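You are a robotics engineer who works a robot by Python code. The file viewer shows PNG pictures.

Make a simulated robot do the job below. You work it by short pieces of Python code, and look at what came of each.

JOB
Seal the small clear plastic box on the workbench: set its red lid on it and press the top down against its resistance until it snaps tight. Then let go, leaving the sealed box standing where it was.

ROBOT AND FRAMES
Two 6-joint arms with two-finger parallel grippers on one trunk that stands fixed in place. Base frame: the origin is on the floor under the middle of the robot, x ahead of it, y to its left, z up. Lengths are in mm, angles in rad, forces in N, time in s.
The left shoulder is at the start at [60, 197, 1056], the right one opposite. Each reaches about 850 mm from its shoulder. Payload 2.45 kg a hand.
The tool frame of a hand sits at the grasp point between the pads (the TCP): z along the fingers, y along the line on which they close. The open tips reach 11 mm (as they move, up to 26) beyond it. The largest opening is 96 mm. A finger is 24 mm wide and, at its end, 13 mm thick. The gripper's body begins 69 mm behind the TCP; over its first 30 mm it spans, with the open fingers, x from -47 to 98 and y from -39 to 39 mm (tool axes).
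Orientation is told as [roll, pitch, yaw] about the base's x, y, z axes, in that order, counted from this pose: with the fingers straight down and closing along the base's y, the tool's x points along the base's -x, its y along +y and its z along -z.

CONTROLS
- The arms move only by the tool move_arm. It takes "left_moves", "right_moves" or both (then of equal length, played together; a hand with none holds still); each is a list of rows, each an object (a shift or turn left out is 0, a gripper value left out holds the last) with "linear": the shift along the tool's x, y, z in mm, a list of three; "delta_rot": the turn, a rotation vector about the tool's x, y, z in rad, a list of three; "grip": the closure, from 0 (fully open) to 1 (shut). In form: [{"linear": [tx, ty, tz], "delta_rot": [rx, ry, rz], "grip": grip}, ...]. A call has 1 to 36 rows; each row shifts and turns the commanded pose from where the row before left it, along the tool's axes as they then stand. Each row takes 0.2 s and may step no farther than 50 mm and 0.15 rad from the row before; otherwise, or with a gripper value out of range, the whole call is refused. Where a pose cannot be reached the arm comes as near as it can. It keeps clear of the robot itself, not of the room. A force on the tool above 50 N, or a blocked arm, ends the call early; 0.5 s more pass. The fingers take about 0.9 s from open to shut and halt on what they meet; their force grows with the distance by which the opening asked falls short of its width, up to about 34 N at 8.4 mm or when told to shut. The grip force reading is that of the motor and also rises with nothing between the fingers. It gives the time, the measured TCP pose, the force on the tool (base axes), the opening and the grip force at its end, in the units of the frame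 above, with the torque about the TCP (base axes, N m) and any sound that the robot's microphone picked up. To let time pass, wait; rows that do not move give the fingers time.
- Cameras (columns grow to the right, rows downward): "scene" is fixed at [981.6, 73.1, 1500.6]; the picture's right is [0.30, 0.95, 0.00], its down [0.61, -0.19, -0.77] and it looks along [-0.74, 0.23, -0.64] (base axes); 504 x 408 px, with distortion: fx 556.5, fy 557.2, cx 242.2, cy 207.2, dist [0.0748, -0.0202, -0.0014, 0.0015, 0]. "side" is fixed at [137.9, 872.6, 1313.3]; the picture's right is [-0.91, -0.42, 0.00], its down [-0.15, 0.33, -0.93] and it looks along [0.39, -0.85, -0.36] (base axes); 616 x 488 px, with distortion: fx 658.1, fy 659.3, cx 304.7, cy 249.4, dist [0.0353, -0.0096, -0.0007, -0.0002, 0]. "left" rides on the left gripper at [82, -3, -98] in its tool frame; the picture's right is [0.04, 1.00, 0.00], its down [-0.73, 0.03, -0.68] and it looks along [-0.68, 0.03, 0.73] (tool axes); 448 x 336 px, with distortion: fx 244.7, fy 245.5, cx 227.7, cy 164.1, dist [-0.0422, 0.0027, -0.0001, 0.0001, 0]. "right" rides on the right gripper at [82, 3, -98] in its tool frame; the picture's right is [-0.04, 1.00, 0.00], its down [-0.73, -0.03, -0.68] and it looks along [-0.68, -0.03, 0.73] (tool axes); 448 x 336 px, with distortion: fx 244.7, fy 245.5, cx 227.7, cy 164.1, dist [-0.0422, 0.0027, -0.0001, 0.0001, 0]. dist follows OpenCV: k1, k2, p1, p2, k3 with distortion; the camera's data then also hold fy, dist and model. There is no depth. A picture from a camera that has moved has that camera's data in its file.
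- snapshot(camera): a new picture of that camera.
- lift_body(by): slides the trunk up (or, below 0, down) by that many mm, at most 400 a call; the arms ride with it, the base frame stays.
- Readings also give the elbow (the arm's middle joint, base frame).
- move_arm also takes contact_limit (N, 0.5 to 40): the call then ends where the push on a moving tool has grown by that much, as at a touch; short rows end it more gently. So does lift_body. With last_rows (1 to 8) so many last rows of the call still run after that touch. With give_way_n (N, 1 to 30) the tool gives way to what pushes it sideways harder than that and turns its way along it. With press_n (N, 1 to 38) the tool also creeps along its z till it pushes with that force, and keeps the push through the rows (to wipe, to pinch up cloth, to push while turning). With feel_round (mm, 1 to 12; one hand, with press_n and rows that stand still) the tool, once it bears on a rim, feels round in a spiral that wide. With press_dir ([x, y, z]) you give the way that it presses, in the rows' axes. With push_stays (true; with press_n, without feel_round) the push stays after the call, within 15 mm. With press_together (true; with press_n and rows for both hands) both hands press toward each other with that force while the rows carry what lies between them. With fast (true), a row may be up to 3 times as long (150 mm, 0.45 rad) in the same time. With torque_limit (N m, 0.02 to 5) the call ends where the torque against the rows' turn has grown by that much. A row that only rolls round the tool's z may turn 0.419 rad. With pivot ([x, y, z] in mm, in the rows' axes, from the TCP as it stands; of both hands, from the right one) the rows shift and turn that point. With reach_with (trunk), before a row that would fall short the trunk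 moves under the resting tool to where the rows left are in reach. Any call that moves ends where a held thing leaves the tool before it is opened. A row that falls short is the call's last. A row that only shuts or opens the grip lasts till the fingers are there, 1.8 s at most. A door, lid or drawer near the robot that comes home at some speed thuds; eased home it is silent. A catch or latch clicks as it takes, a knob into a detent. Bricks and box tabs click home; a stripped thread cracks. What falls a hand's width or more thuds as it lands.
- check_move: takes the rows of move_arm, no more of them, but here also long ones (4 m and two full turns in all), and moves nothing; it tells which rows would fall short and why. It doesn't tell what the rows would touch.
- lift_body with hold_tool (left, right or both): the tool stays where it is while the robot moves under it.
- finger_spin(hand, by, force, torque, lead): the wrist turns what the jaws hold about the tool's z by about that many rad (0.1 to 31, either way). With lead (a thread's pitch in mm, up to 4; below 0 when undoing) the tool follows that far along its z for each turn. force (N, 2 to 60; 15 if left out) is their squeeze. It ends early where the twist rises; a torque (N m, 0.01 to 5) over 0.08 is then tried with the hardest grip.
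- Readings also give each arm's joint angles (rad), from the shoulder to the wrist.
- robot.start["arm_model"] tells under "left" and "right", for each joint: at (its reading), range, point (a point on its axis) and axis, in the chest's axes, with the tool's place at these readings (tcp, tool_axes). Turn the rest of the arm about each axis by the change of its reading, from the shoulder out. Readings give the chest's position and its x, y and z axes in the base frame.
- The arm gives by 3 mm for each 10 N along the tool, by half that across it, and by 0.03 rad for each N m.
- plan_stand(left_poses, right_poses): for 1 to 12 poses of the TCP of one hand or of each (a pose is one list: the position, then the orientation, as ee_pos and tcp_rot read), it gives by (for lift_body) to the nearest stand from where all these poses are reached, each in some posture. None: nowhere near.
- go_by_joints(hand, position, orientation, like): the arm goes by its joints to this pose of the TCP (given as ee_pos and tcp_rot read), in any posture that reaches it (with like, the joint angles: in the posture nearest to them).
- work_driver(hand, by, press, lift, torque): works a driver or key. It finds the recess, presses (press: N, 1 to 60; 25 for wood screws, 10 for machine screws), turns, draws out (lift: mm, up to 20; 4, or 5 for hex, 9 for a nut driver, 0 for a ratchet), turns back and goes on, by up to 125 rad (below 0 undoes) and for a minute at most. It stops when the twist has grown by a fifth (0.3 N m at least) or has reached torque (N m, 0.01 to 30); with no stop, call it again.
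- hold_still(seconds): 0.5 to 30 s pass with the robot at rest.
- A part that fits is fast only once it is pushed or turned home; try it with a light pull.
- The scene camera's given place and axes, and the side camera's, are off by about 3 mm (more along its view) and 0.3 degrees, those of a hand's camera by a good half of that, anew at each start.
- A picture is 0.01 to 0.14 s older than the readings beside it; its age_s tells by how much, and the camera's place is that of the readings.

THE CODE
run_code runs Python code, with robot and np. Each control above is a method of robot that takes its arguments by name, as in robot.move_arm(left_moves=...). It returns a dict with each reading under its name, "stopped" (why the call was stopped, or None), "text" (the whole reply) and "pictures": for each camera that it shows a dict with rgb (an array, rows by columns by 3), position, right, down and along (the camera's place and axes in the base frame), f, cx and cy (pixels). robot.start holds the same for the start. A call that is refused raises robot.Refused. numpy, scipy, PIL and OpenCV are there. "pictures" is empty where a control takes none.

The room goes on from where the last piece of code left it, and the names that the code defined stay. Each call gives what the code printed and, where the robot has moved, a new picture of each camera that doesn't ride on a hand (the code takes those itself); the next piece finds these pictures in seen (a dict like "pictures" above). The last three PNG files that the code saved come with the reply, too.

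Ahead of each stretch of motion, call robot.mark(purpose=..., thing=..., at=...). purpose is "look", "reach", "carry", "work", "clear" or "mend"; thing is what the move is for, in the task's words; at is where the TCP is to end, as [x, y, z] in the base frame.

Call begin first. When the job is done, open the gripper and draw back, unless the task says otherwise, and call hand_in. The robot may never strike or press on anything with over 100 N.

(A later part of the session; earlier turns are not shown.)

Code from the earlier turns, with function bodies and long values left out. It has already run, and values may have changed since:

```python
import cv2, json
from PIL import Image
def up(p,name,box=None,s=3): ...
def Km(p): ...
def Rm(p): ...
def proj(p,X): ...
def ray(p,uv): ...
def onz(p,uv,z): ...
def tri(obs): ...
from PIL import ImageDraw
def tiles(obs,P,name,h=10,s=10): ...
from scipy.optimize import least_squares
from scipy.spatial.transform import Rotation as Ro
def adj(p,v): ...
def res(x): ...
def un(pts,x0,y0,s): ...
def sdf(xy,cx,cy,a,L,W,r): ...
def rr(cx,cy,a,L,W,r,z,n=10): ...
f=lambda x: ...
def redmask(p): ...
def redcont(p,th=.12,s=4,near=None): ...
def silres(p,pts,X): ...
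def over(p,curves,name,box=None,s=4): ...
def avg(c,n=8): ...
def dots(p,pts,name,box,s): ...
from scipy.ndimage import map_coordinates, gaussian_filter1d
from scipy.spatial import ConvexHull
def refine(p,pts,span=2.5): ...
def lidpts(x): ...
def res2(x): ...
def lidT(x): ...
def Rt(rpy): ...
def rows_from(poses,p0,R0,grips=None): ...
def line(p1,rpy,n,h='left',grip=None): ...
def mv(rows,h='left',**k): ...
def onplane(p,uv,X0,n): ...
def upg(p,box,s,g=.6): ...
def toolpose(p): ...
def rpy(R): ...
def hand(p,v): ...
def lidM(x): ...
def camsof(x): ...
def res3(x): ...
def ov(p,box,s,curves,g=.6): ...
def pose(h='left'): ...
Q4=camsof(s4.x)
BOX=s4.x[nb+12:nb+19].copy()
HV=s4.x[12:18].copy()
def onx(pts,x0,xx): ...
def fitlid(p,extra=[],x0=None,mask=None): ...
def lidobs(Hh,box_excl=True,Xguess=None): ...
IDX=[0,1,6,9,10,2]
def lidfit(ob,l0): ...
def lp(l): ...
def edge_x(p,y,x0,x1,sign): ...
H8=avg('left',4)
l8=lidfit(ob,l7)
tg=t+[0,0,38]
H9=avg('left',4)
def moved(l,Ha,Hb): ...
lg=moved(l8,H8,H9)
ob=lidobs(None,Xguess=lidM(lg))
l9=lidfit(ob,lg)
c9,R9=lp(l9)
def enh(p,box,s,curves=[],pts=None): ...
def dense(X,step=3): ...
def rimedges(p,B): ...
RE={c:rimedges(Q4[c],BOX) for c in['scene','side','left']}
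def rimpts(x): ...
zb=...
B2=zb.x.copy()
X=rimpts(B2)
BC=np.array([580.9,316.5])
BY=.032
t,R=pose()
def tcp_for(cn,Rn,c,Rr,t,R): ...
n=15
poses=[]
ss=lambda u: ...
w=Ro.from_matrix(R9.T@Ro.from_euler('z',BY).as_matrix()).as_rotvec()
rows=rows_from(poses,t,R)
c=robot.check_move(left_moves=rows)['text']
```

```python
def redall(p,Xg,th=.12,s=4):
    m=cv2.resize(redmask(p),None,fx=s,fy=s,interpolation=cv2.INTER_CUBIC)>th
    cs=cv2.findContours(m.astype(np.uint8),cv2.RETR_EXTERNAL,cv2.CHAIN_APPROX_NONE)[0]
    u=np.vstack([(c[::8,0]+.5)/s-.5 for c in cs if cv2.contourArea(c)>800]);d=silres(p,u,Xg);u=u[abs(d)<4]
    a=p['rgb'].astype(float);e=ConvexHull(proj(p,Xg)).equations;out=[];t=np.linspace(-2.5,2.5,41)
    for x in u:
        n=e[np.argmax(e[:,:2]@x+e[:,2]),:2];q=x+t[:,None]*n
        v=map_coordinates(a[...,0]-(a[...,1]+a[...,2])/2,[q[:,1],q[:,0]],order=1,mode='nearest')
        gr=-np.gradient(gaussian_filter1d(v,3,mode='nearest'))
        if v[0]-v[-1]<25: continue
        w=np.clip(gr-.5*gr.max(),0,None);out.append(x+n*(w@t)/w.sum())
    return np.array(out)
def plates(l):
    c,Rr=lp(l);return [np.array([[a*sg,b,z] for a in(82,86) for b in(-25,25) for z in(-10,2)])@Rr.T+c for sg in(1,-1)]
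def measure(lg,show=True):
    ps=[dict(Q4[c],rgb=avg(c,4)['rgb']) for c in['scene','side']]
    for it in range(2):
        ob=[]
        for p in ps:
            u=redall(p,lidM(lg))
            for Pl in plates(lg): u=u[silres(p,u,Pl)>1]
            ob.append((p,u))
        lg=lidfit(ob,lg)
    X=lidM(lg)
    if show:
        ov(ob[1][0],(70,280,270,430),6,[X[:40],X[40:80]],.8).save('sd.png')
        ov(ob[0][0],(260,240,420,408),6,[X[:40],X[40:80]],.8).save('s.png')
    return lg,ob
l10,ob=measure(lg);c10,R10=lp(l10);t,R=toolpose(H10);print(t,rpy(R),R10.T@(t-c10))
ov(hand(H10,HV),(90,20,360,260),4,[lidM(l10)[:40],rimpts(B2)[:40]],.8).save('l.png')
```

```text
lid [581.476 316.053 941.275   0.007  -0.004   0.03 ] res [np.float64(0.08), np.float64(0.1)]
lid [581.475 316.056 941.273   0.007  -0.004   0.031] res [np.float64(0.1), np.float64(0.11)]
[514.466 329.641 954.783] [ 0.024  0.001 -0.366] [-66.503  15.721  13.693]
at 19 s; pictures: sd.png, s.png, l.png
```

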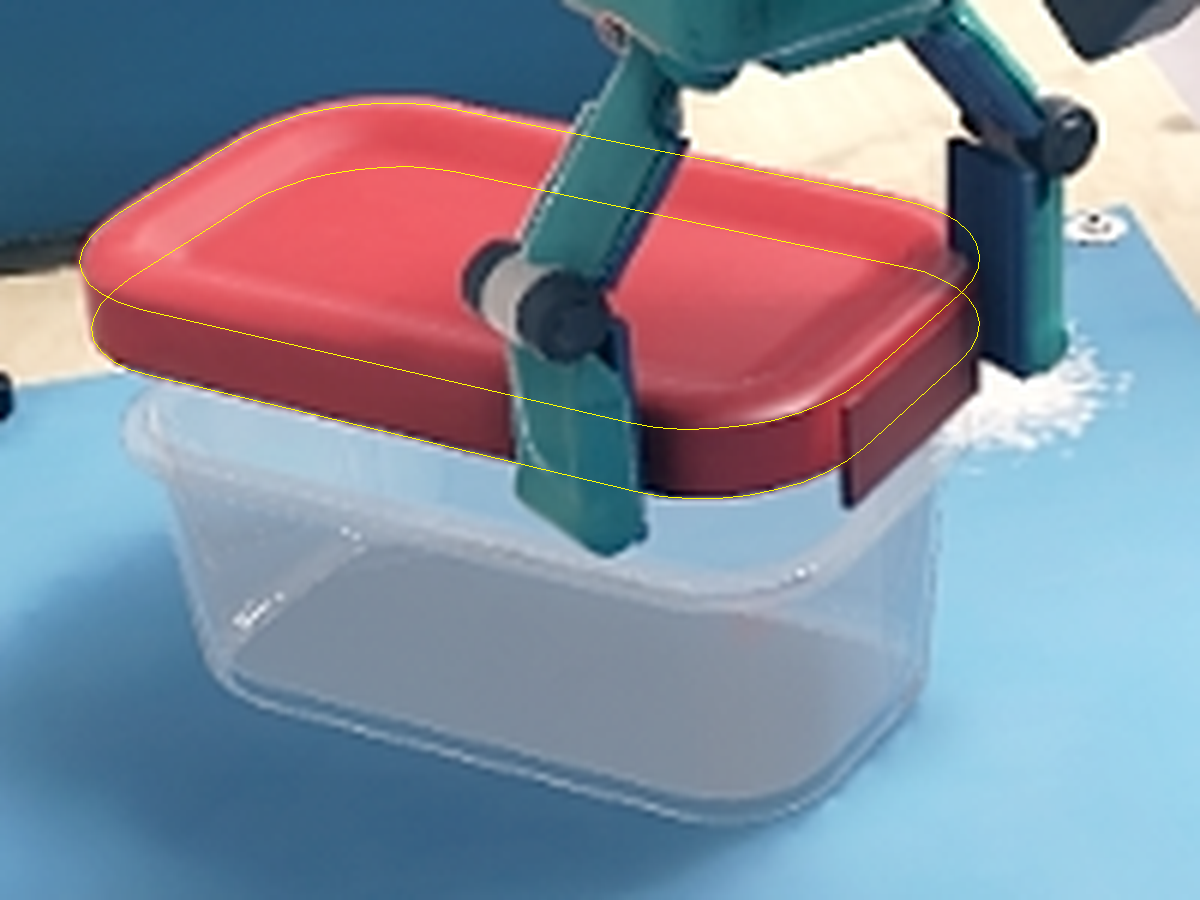

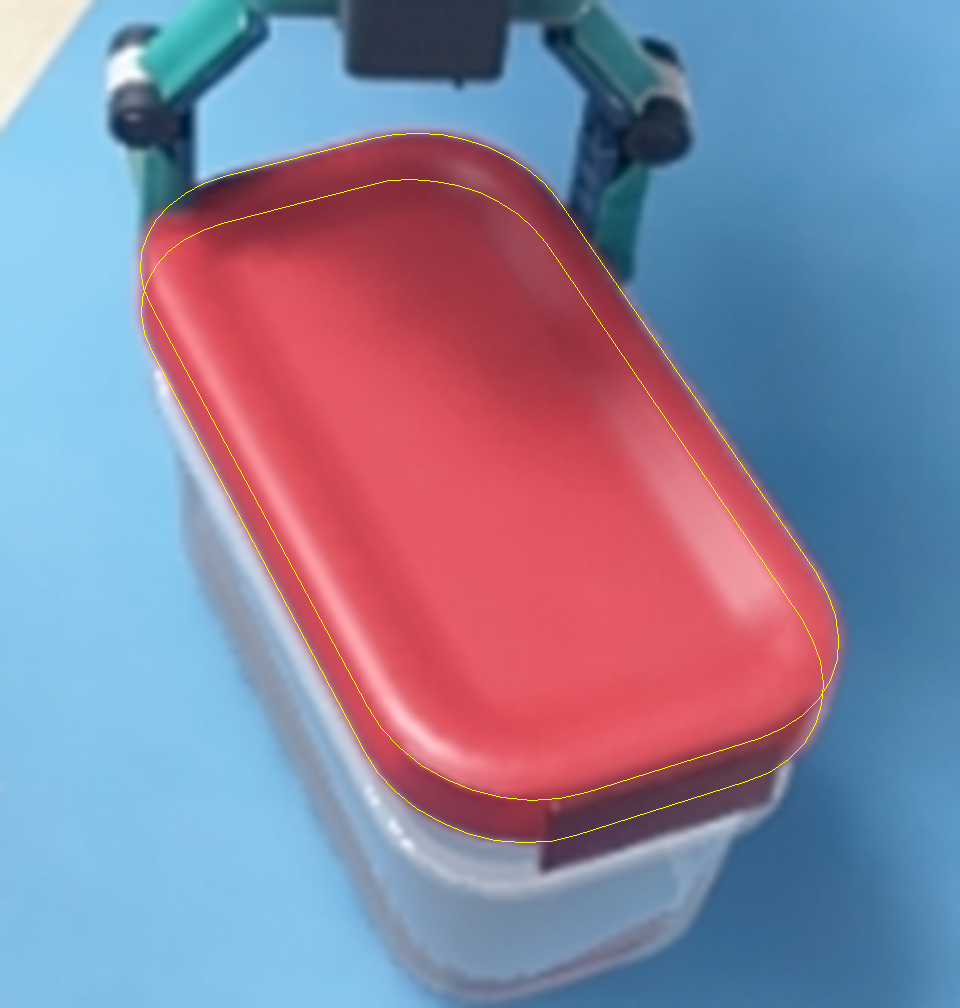

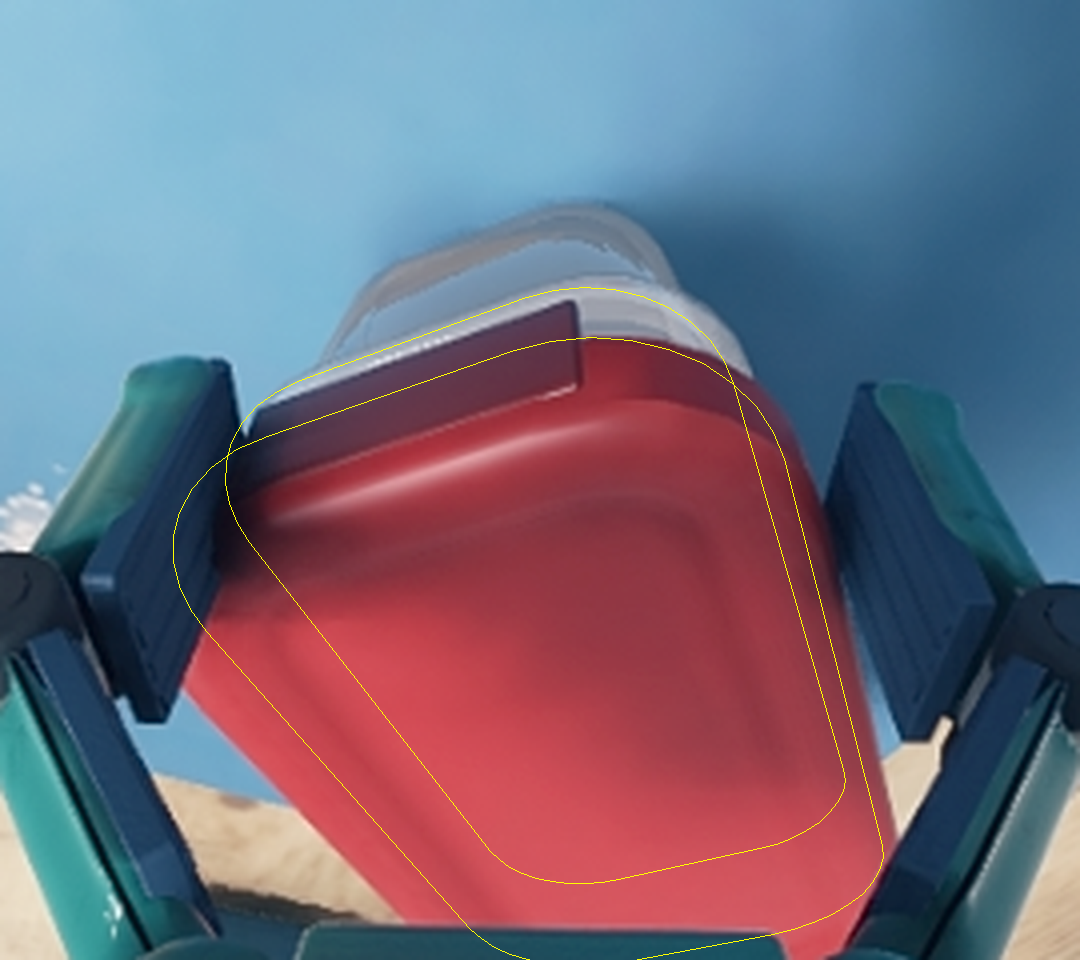

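```python
t,R=pose();poses=[]
w=Ro.from_matrix(R10.T@Ro.from_euler('xyz',[.002,0,BY]).as_matrix()).as_rotvec()
dz=np.cumsum([3,4.5,4.5,4,3,2,2,2,2,2,2])
for i,d in enumerate(dz):
    u=min(1,(i+1)/2);cn=np.r_[c10[:2]+(BC-c10[:2])*u,c10[2]-d];poses.append(tcp_for(cn,R10@Ro.from_rotvec(w*u).as_matrix(),c10,R10,t,R))
robot.mark(purpose='carry',thing='red lid',at=poses[-1][0].tolist())
r=mv(rows_from(poses,t,R),contact_limit=3)
H11=avg('left',4);lg=moved(l10,H10,H11);print(lg[IDX])
l11,ob=measure(lg);c11,R11=lp(l11);t,R=toolpose(H11);print(t,rpy(R),R11.T@(t-c11))
ov(hand(H11,HV),(90,20,360,260),4,[],.8).save('l.png')
```

```text
time: 20.9
left_ee_pos: [512.3, 331.2, 933.9]
left_tcp_rot: [0.014, 0.003, -0.366]
left_contact_force: [-0.1, 0.0, -0.7]
left_torque: [0.03, -0.01, 0.01]
left_gripper_width: 85.3
left_grasp_force: 16.7
left_joint angles: [0.192, 0.541, 0.0, 1.618, -0.44, 0.956, -0.305]
left_elbow: [259.3, 327.0, 1294.6]
left joints allow a turn about the tool's z of: [2.618, -3.316]
chest position: [0.5, -0.1, 1054.2]
stopped in row 8 (left hand): the force on the tool changed by as much as was asked; the commanded pose now lies on the row's line, as far along as the tool got
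[580.378 314.915 921.044  -0.004   0.      0.033]
lid [581.077 316.413 920.329  -0.005  -0.001   0.032] res [np.float64(0.12), np.float64(0.11)]
lid [581.087 316.414 920.327  -0.005  -0.001   0.032] res [np.float64(0.12), np.float64(0.12)]
[513.393 328.47  934.705] [ 0.012  0.002 -0.363] [-67.269  14.122  14.493]
at 21 s; pictures: scene, side, sd.png, s.png, l.png
```

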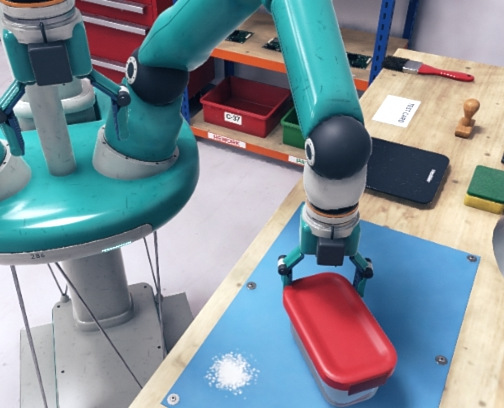

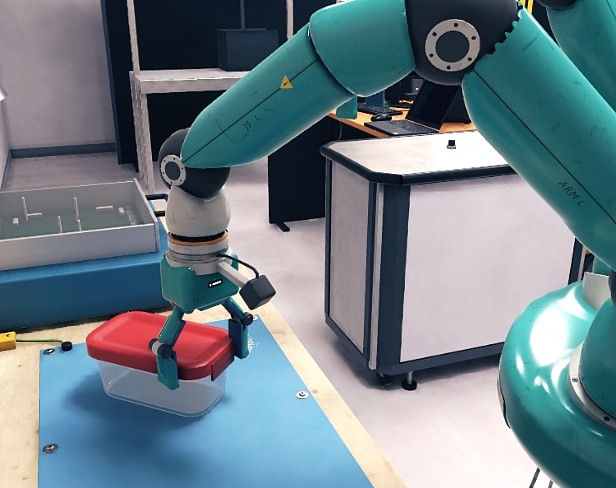

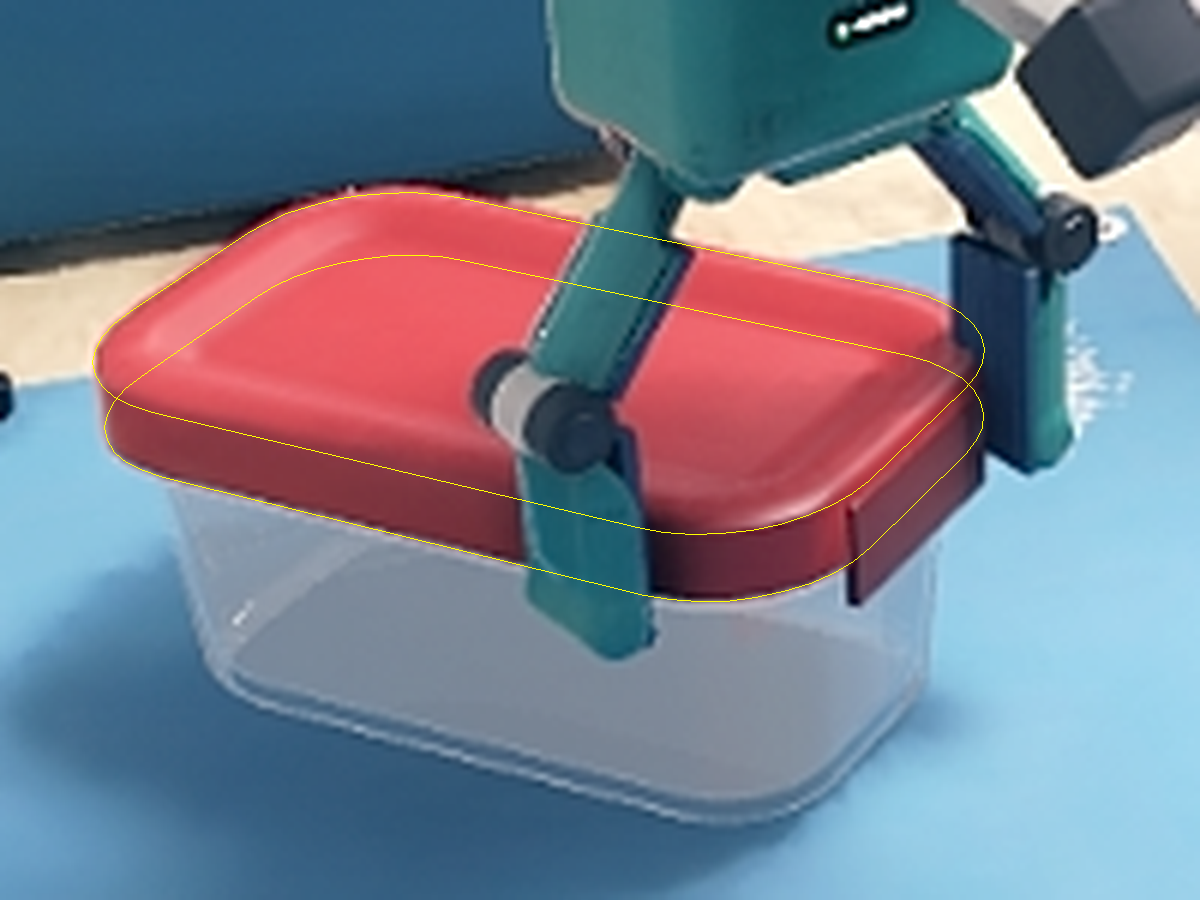

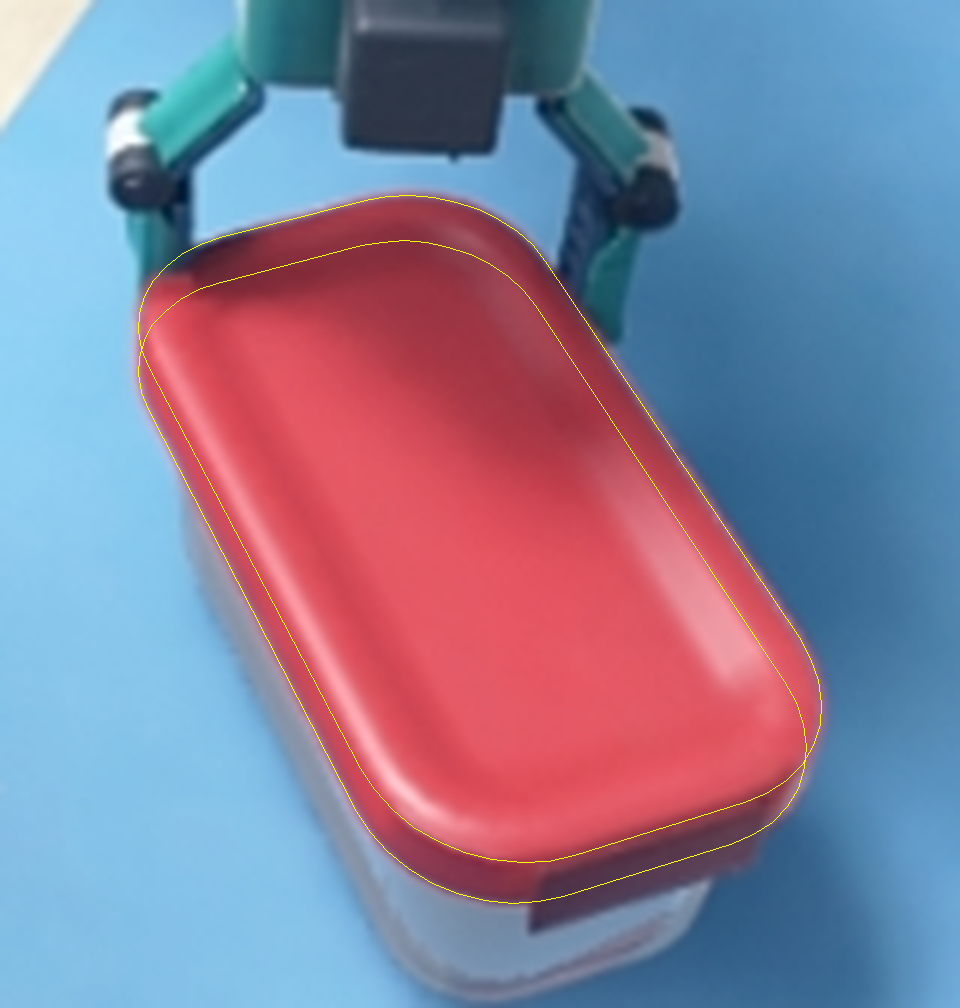

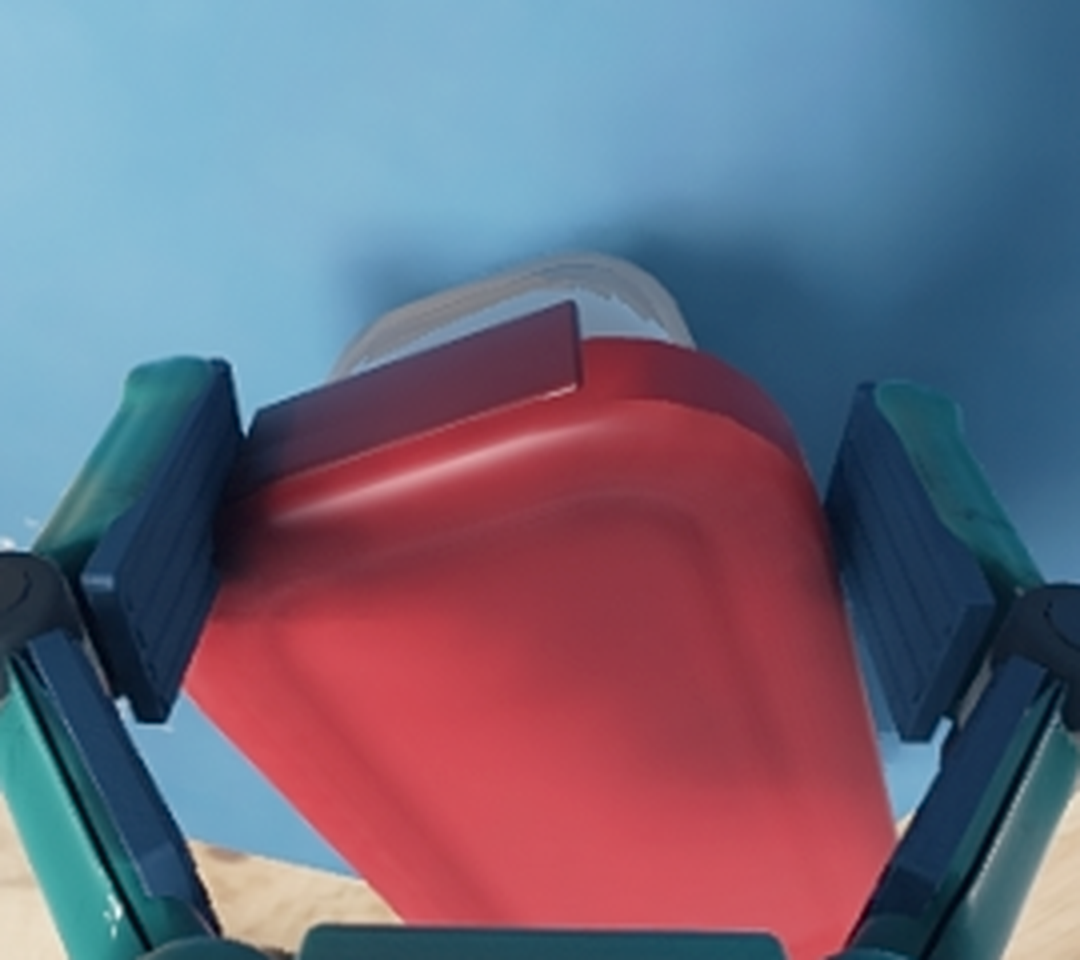

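```python
t,R=pose()
robot.mark(purpose='clear',thing='red lid',at=t.tolist())
r=mv([{'grip':0}])
l12,ob=measure(l11)
```

```text
time: 21.8
left_ee_pos: [512.5, 330.7, 934.4]
left_tcp_rot: [0.014, 0.003, -0.366]
left_contact_force: [0.6, 0.8, -0.4]
left_mean force: [0.11, -0.3, -0.4]
left_torque: [0.0, 0.02, -0.01]
left_gripper_width: 96.0
left_grasp_force: 0.1
left_joint angles: [0.19, 0.541, 0.0, 1.616, -0.44, 0.958, -0.305]
left_elbow: [259.8, 326.1, 1297.0]
left joints allow a turn about the tool's z of: [2.618, -3.316]
chest position: [0.5, -0.2, 1054.3]
lid [582.007 316.42  916.873   0.002   0.075   0.031] res [np.float64(0.08), np.float64(0.08)]
lid [581.981 316.403 916.901   0.001   0.074   0.03 ] res [np.float64(0.1), np.float64(0.1)]
at 22 s; pictures: scene, side, sd.png, s.png
```

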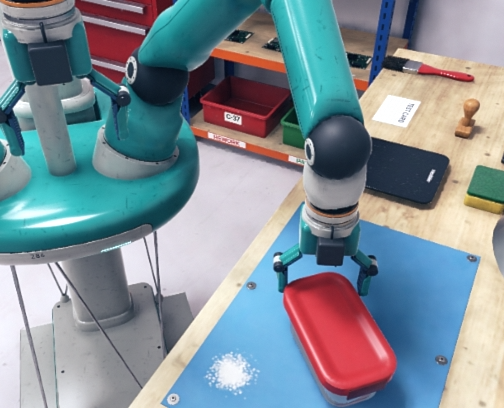

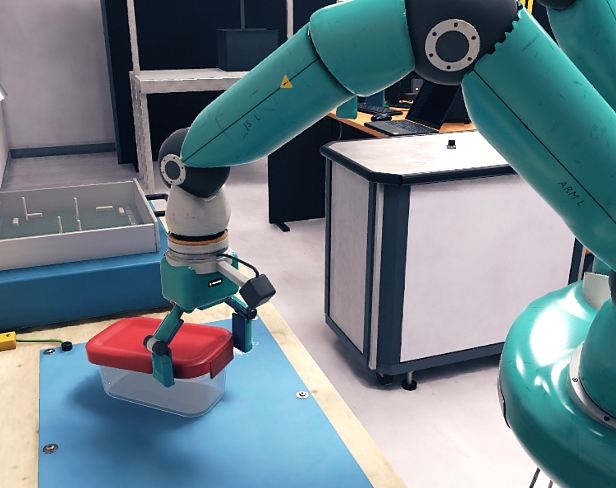

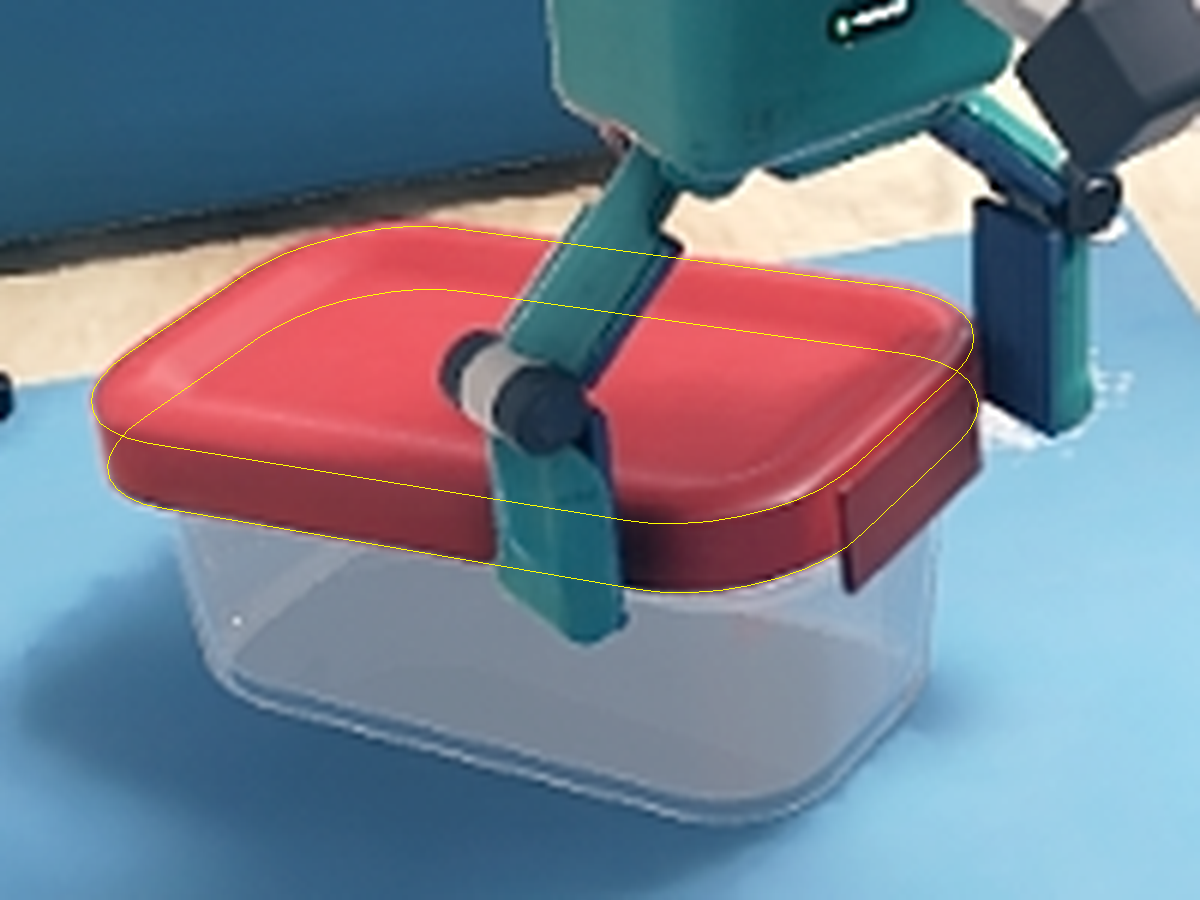

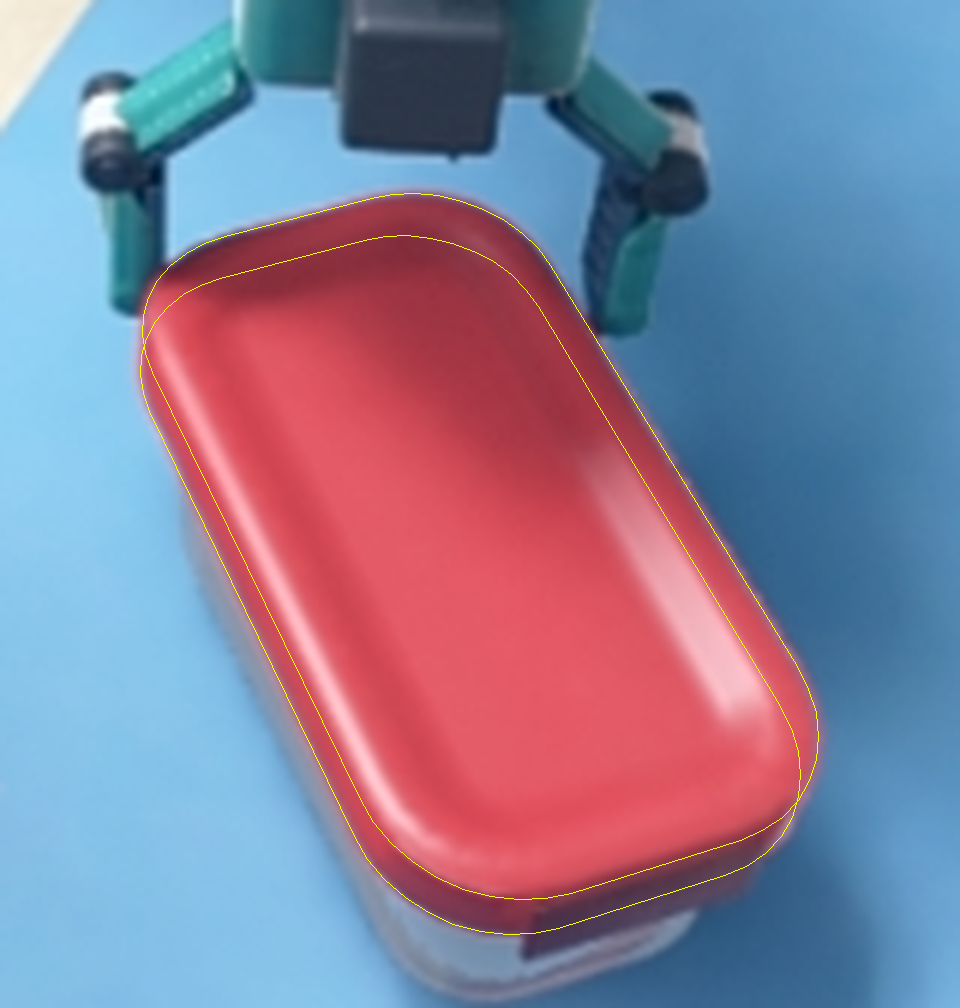

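```python
t,R=pose();R1=Rt([0,0,BY-np.pi/2]);w=Ro.from_matrix(R.T@R1).as_rotvec();n=14;poses=[]
prof=np.r_[0,0,0,np.cumsum([.4,.8,1,1,1,1,1,1,1,.8,.4])];prof/=prof[-1]
for i in range(1,n+1):
    u=prof[i-1];zz=t[2]+(964-t[2])*ss(i/4.5)-8*ss((i-9)/5)
    poses.append((np.r_[t[:2]+(BC-t[:2])*u,zz],R@Ro.from_rotvec(w*u).as_matrix()))
rows=rows_from(poses,t,R);c=robot.check_move(left_moves=rows+[{'linear':[0,0,30]}])['text'];print(c)
if 'every row' in c:
    robot.mark(purpose='reach',thing='red lid',at=poses[-1][0].tolist())
    r=mv(rows)
    H13=avg('left',4);l13,ob=measure(l12);t,R=toolpose(H13);print(t,rpy(R))
    ov(hand(H13,HV),(0,0,448,280),3,[],.8).save('l.png')
```

```text
every row is in reach
time: 24.9
left_ee_pos: [581.1, 317.9, 956.2]
left_tcp_rot: [-0.002, -0.001, -1.537]
left_contact_force: [-0.1, -0.4, -0.4]
left_torque: [0.01, -0.02, 0.0]
left_gripper_width: 96.0
left_grasp_force: 0.1
left_joint angles: [0.136, 0.717, 0.0, 1.227, -0.375, 1.176, -1.532]
left_elbow: [305.1, 306.7, 1257.9]
left joints allow a turn about the tool's z of: [1.396, -4.538]
chest position: [0.6, -0.1, 1054.3]
lid [581.805 316.381 916.91   -0.      0.075   0.029] res [np.float64(0.12), np.float64(0.09)]
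lid [581.801 316.38  916.908  -0.      0.075   0.029] res [np.float64(0.12), np.float64(0.09)]
[581.359 316.06  955.973] [-0.002  0.    -1.539]
at 25 s; pictures: scene, side, sd.png, s.png, l.png
```

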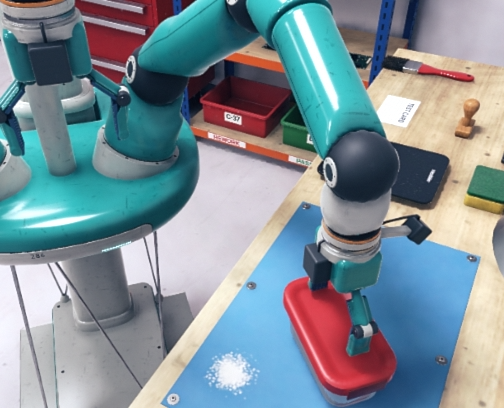

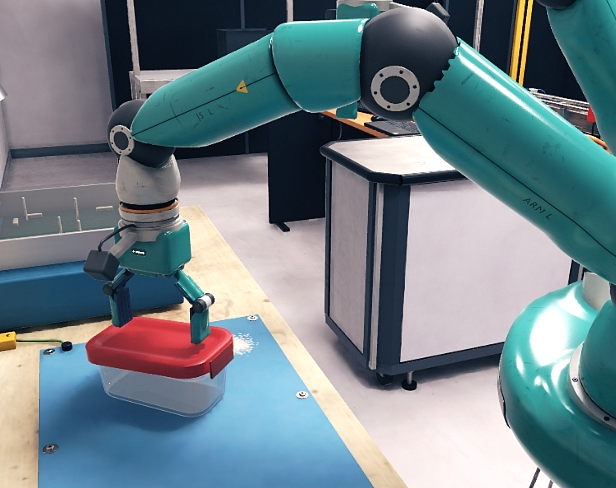

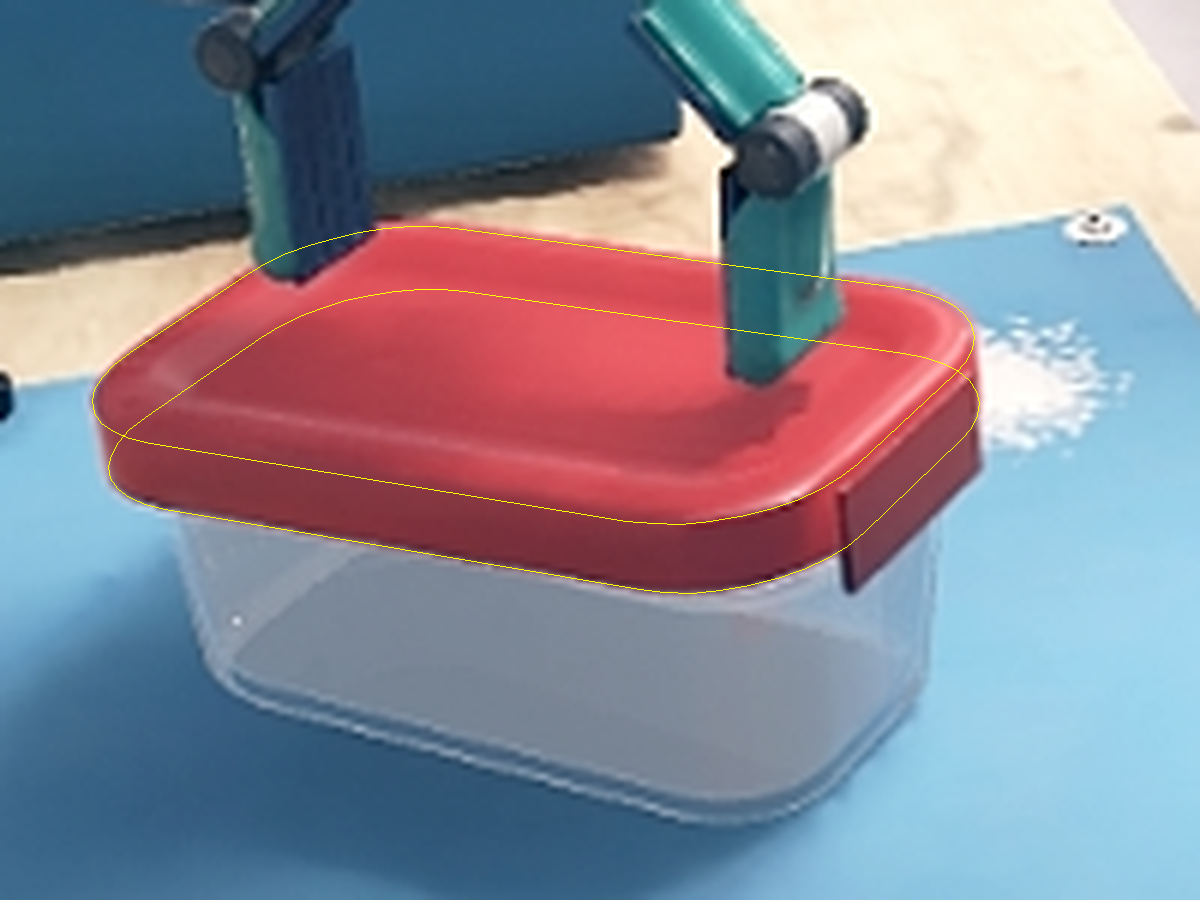

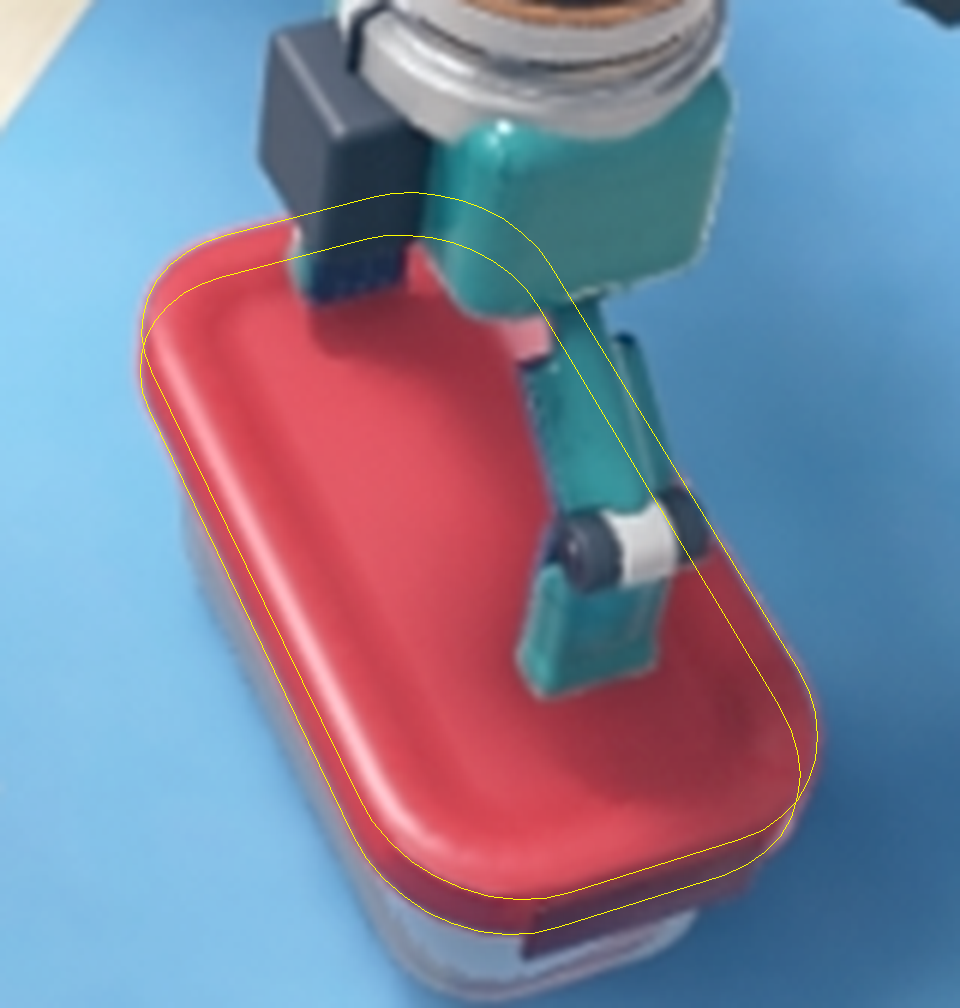

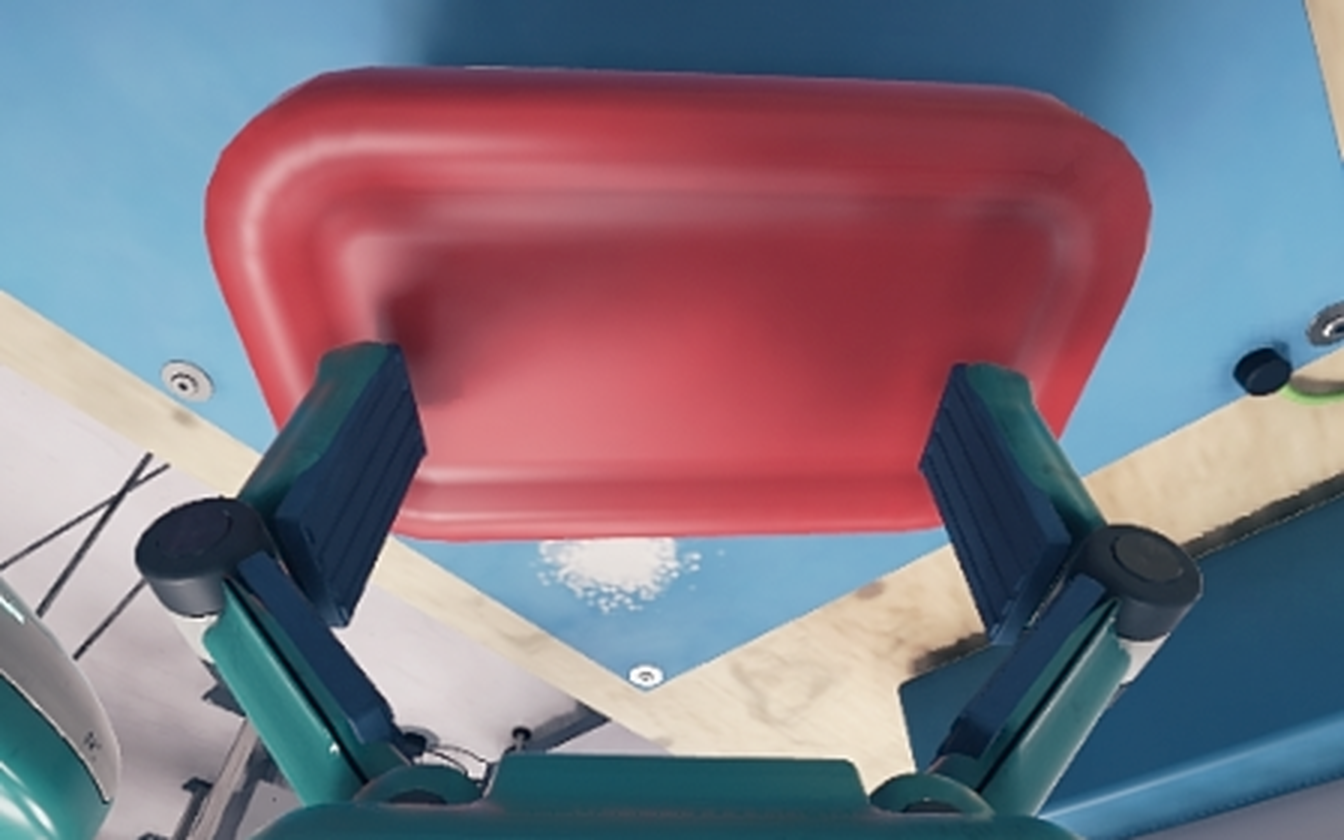

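```python
robot.mark(purpose='work',thing='red lid',at=[581,316.5,936])
r=mv([{'linear':[0,0,d]} for d in [3,4]+[2.5]*4+[2]*8],contact_limit=25)
H14=avg('left',4);t,R=toolpose(H14);print(t,rpy(R))
lg=l13.copy();lg[6]=913.5;lg[10]=.035
l14,ob=measure(lg)
ov(hand(H14,HV),(0,0,448,280),3,[],.8).save('l.png')
```

```text
time: 27.8
left_ee_pos: [578.3, 317.2, 941.5]
left_tcp_rot: [-0.04, 0.001, -1.533]
left_contact_force: [0.1, -1.0, 3.8]
left_torque: [-0.01, 0.19, 0.03]
left_gripper_width: 96.6
left_grasp_force: 2.8
left_joint angles: [0.143, 0.752, 0.0, 1.21, -0.379, 1.197, -1.529]
left_elbow: [315.3, 306.4, 1251.3]
left joints allow a turn about the tool's z of: [1.396, -4.538]
chest position: [-0.6, 0.9, 1054.1]
stopped in row 12 (left hand): the force on the tool changed by as much as was asked; the commanded pose now lies on the row's line, as far along as the tool got
[577.216 315.627 942.834] [-0.042 -0.001 -1.534]
lid [582.337 316.651 916.874   0.      0.074   0.031] res [np.float64(0.12), np.float64(0.08)]
lid [582.357 316.656 916.872   0.      0.074   0.031] res [np.float64(0.11), np.float64(0.07)]
at 28 s; pictures: scene, side, sd.png, s.png, l.png
```

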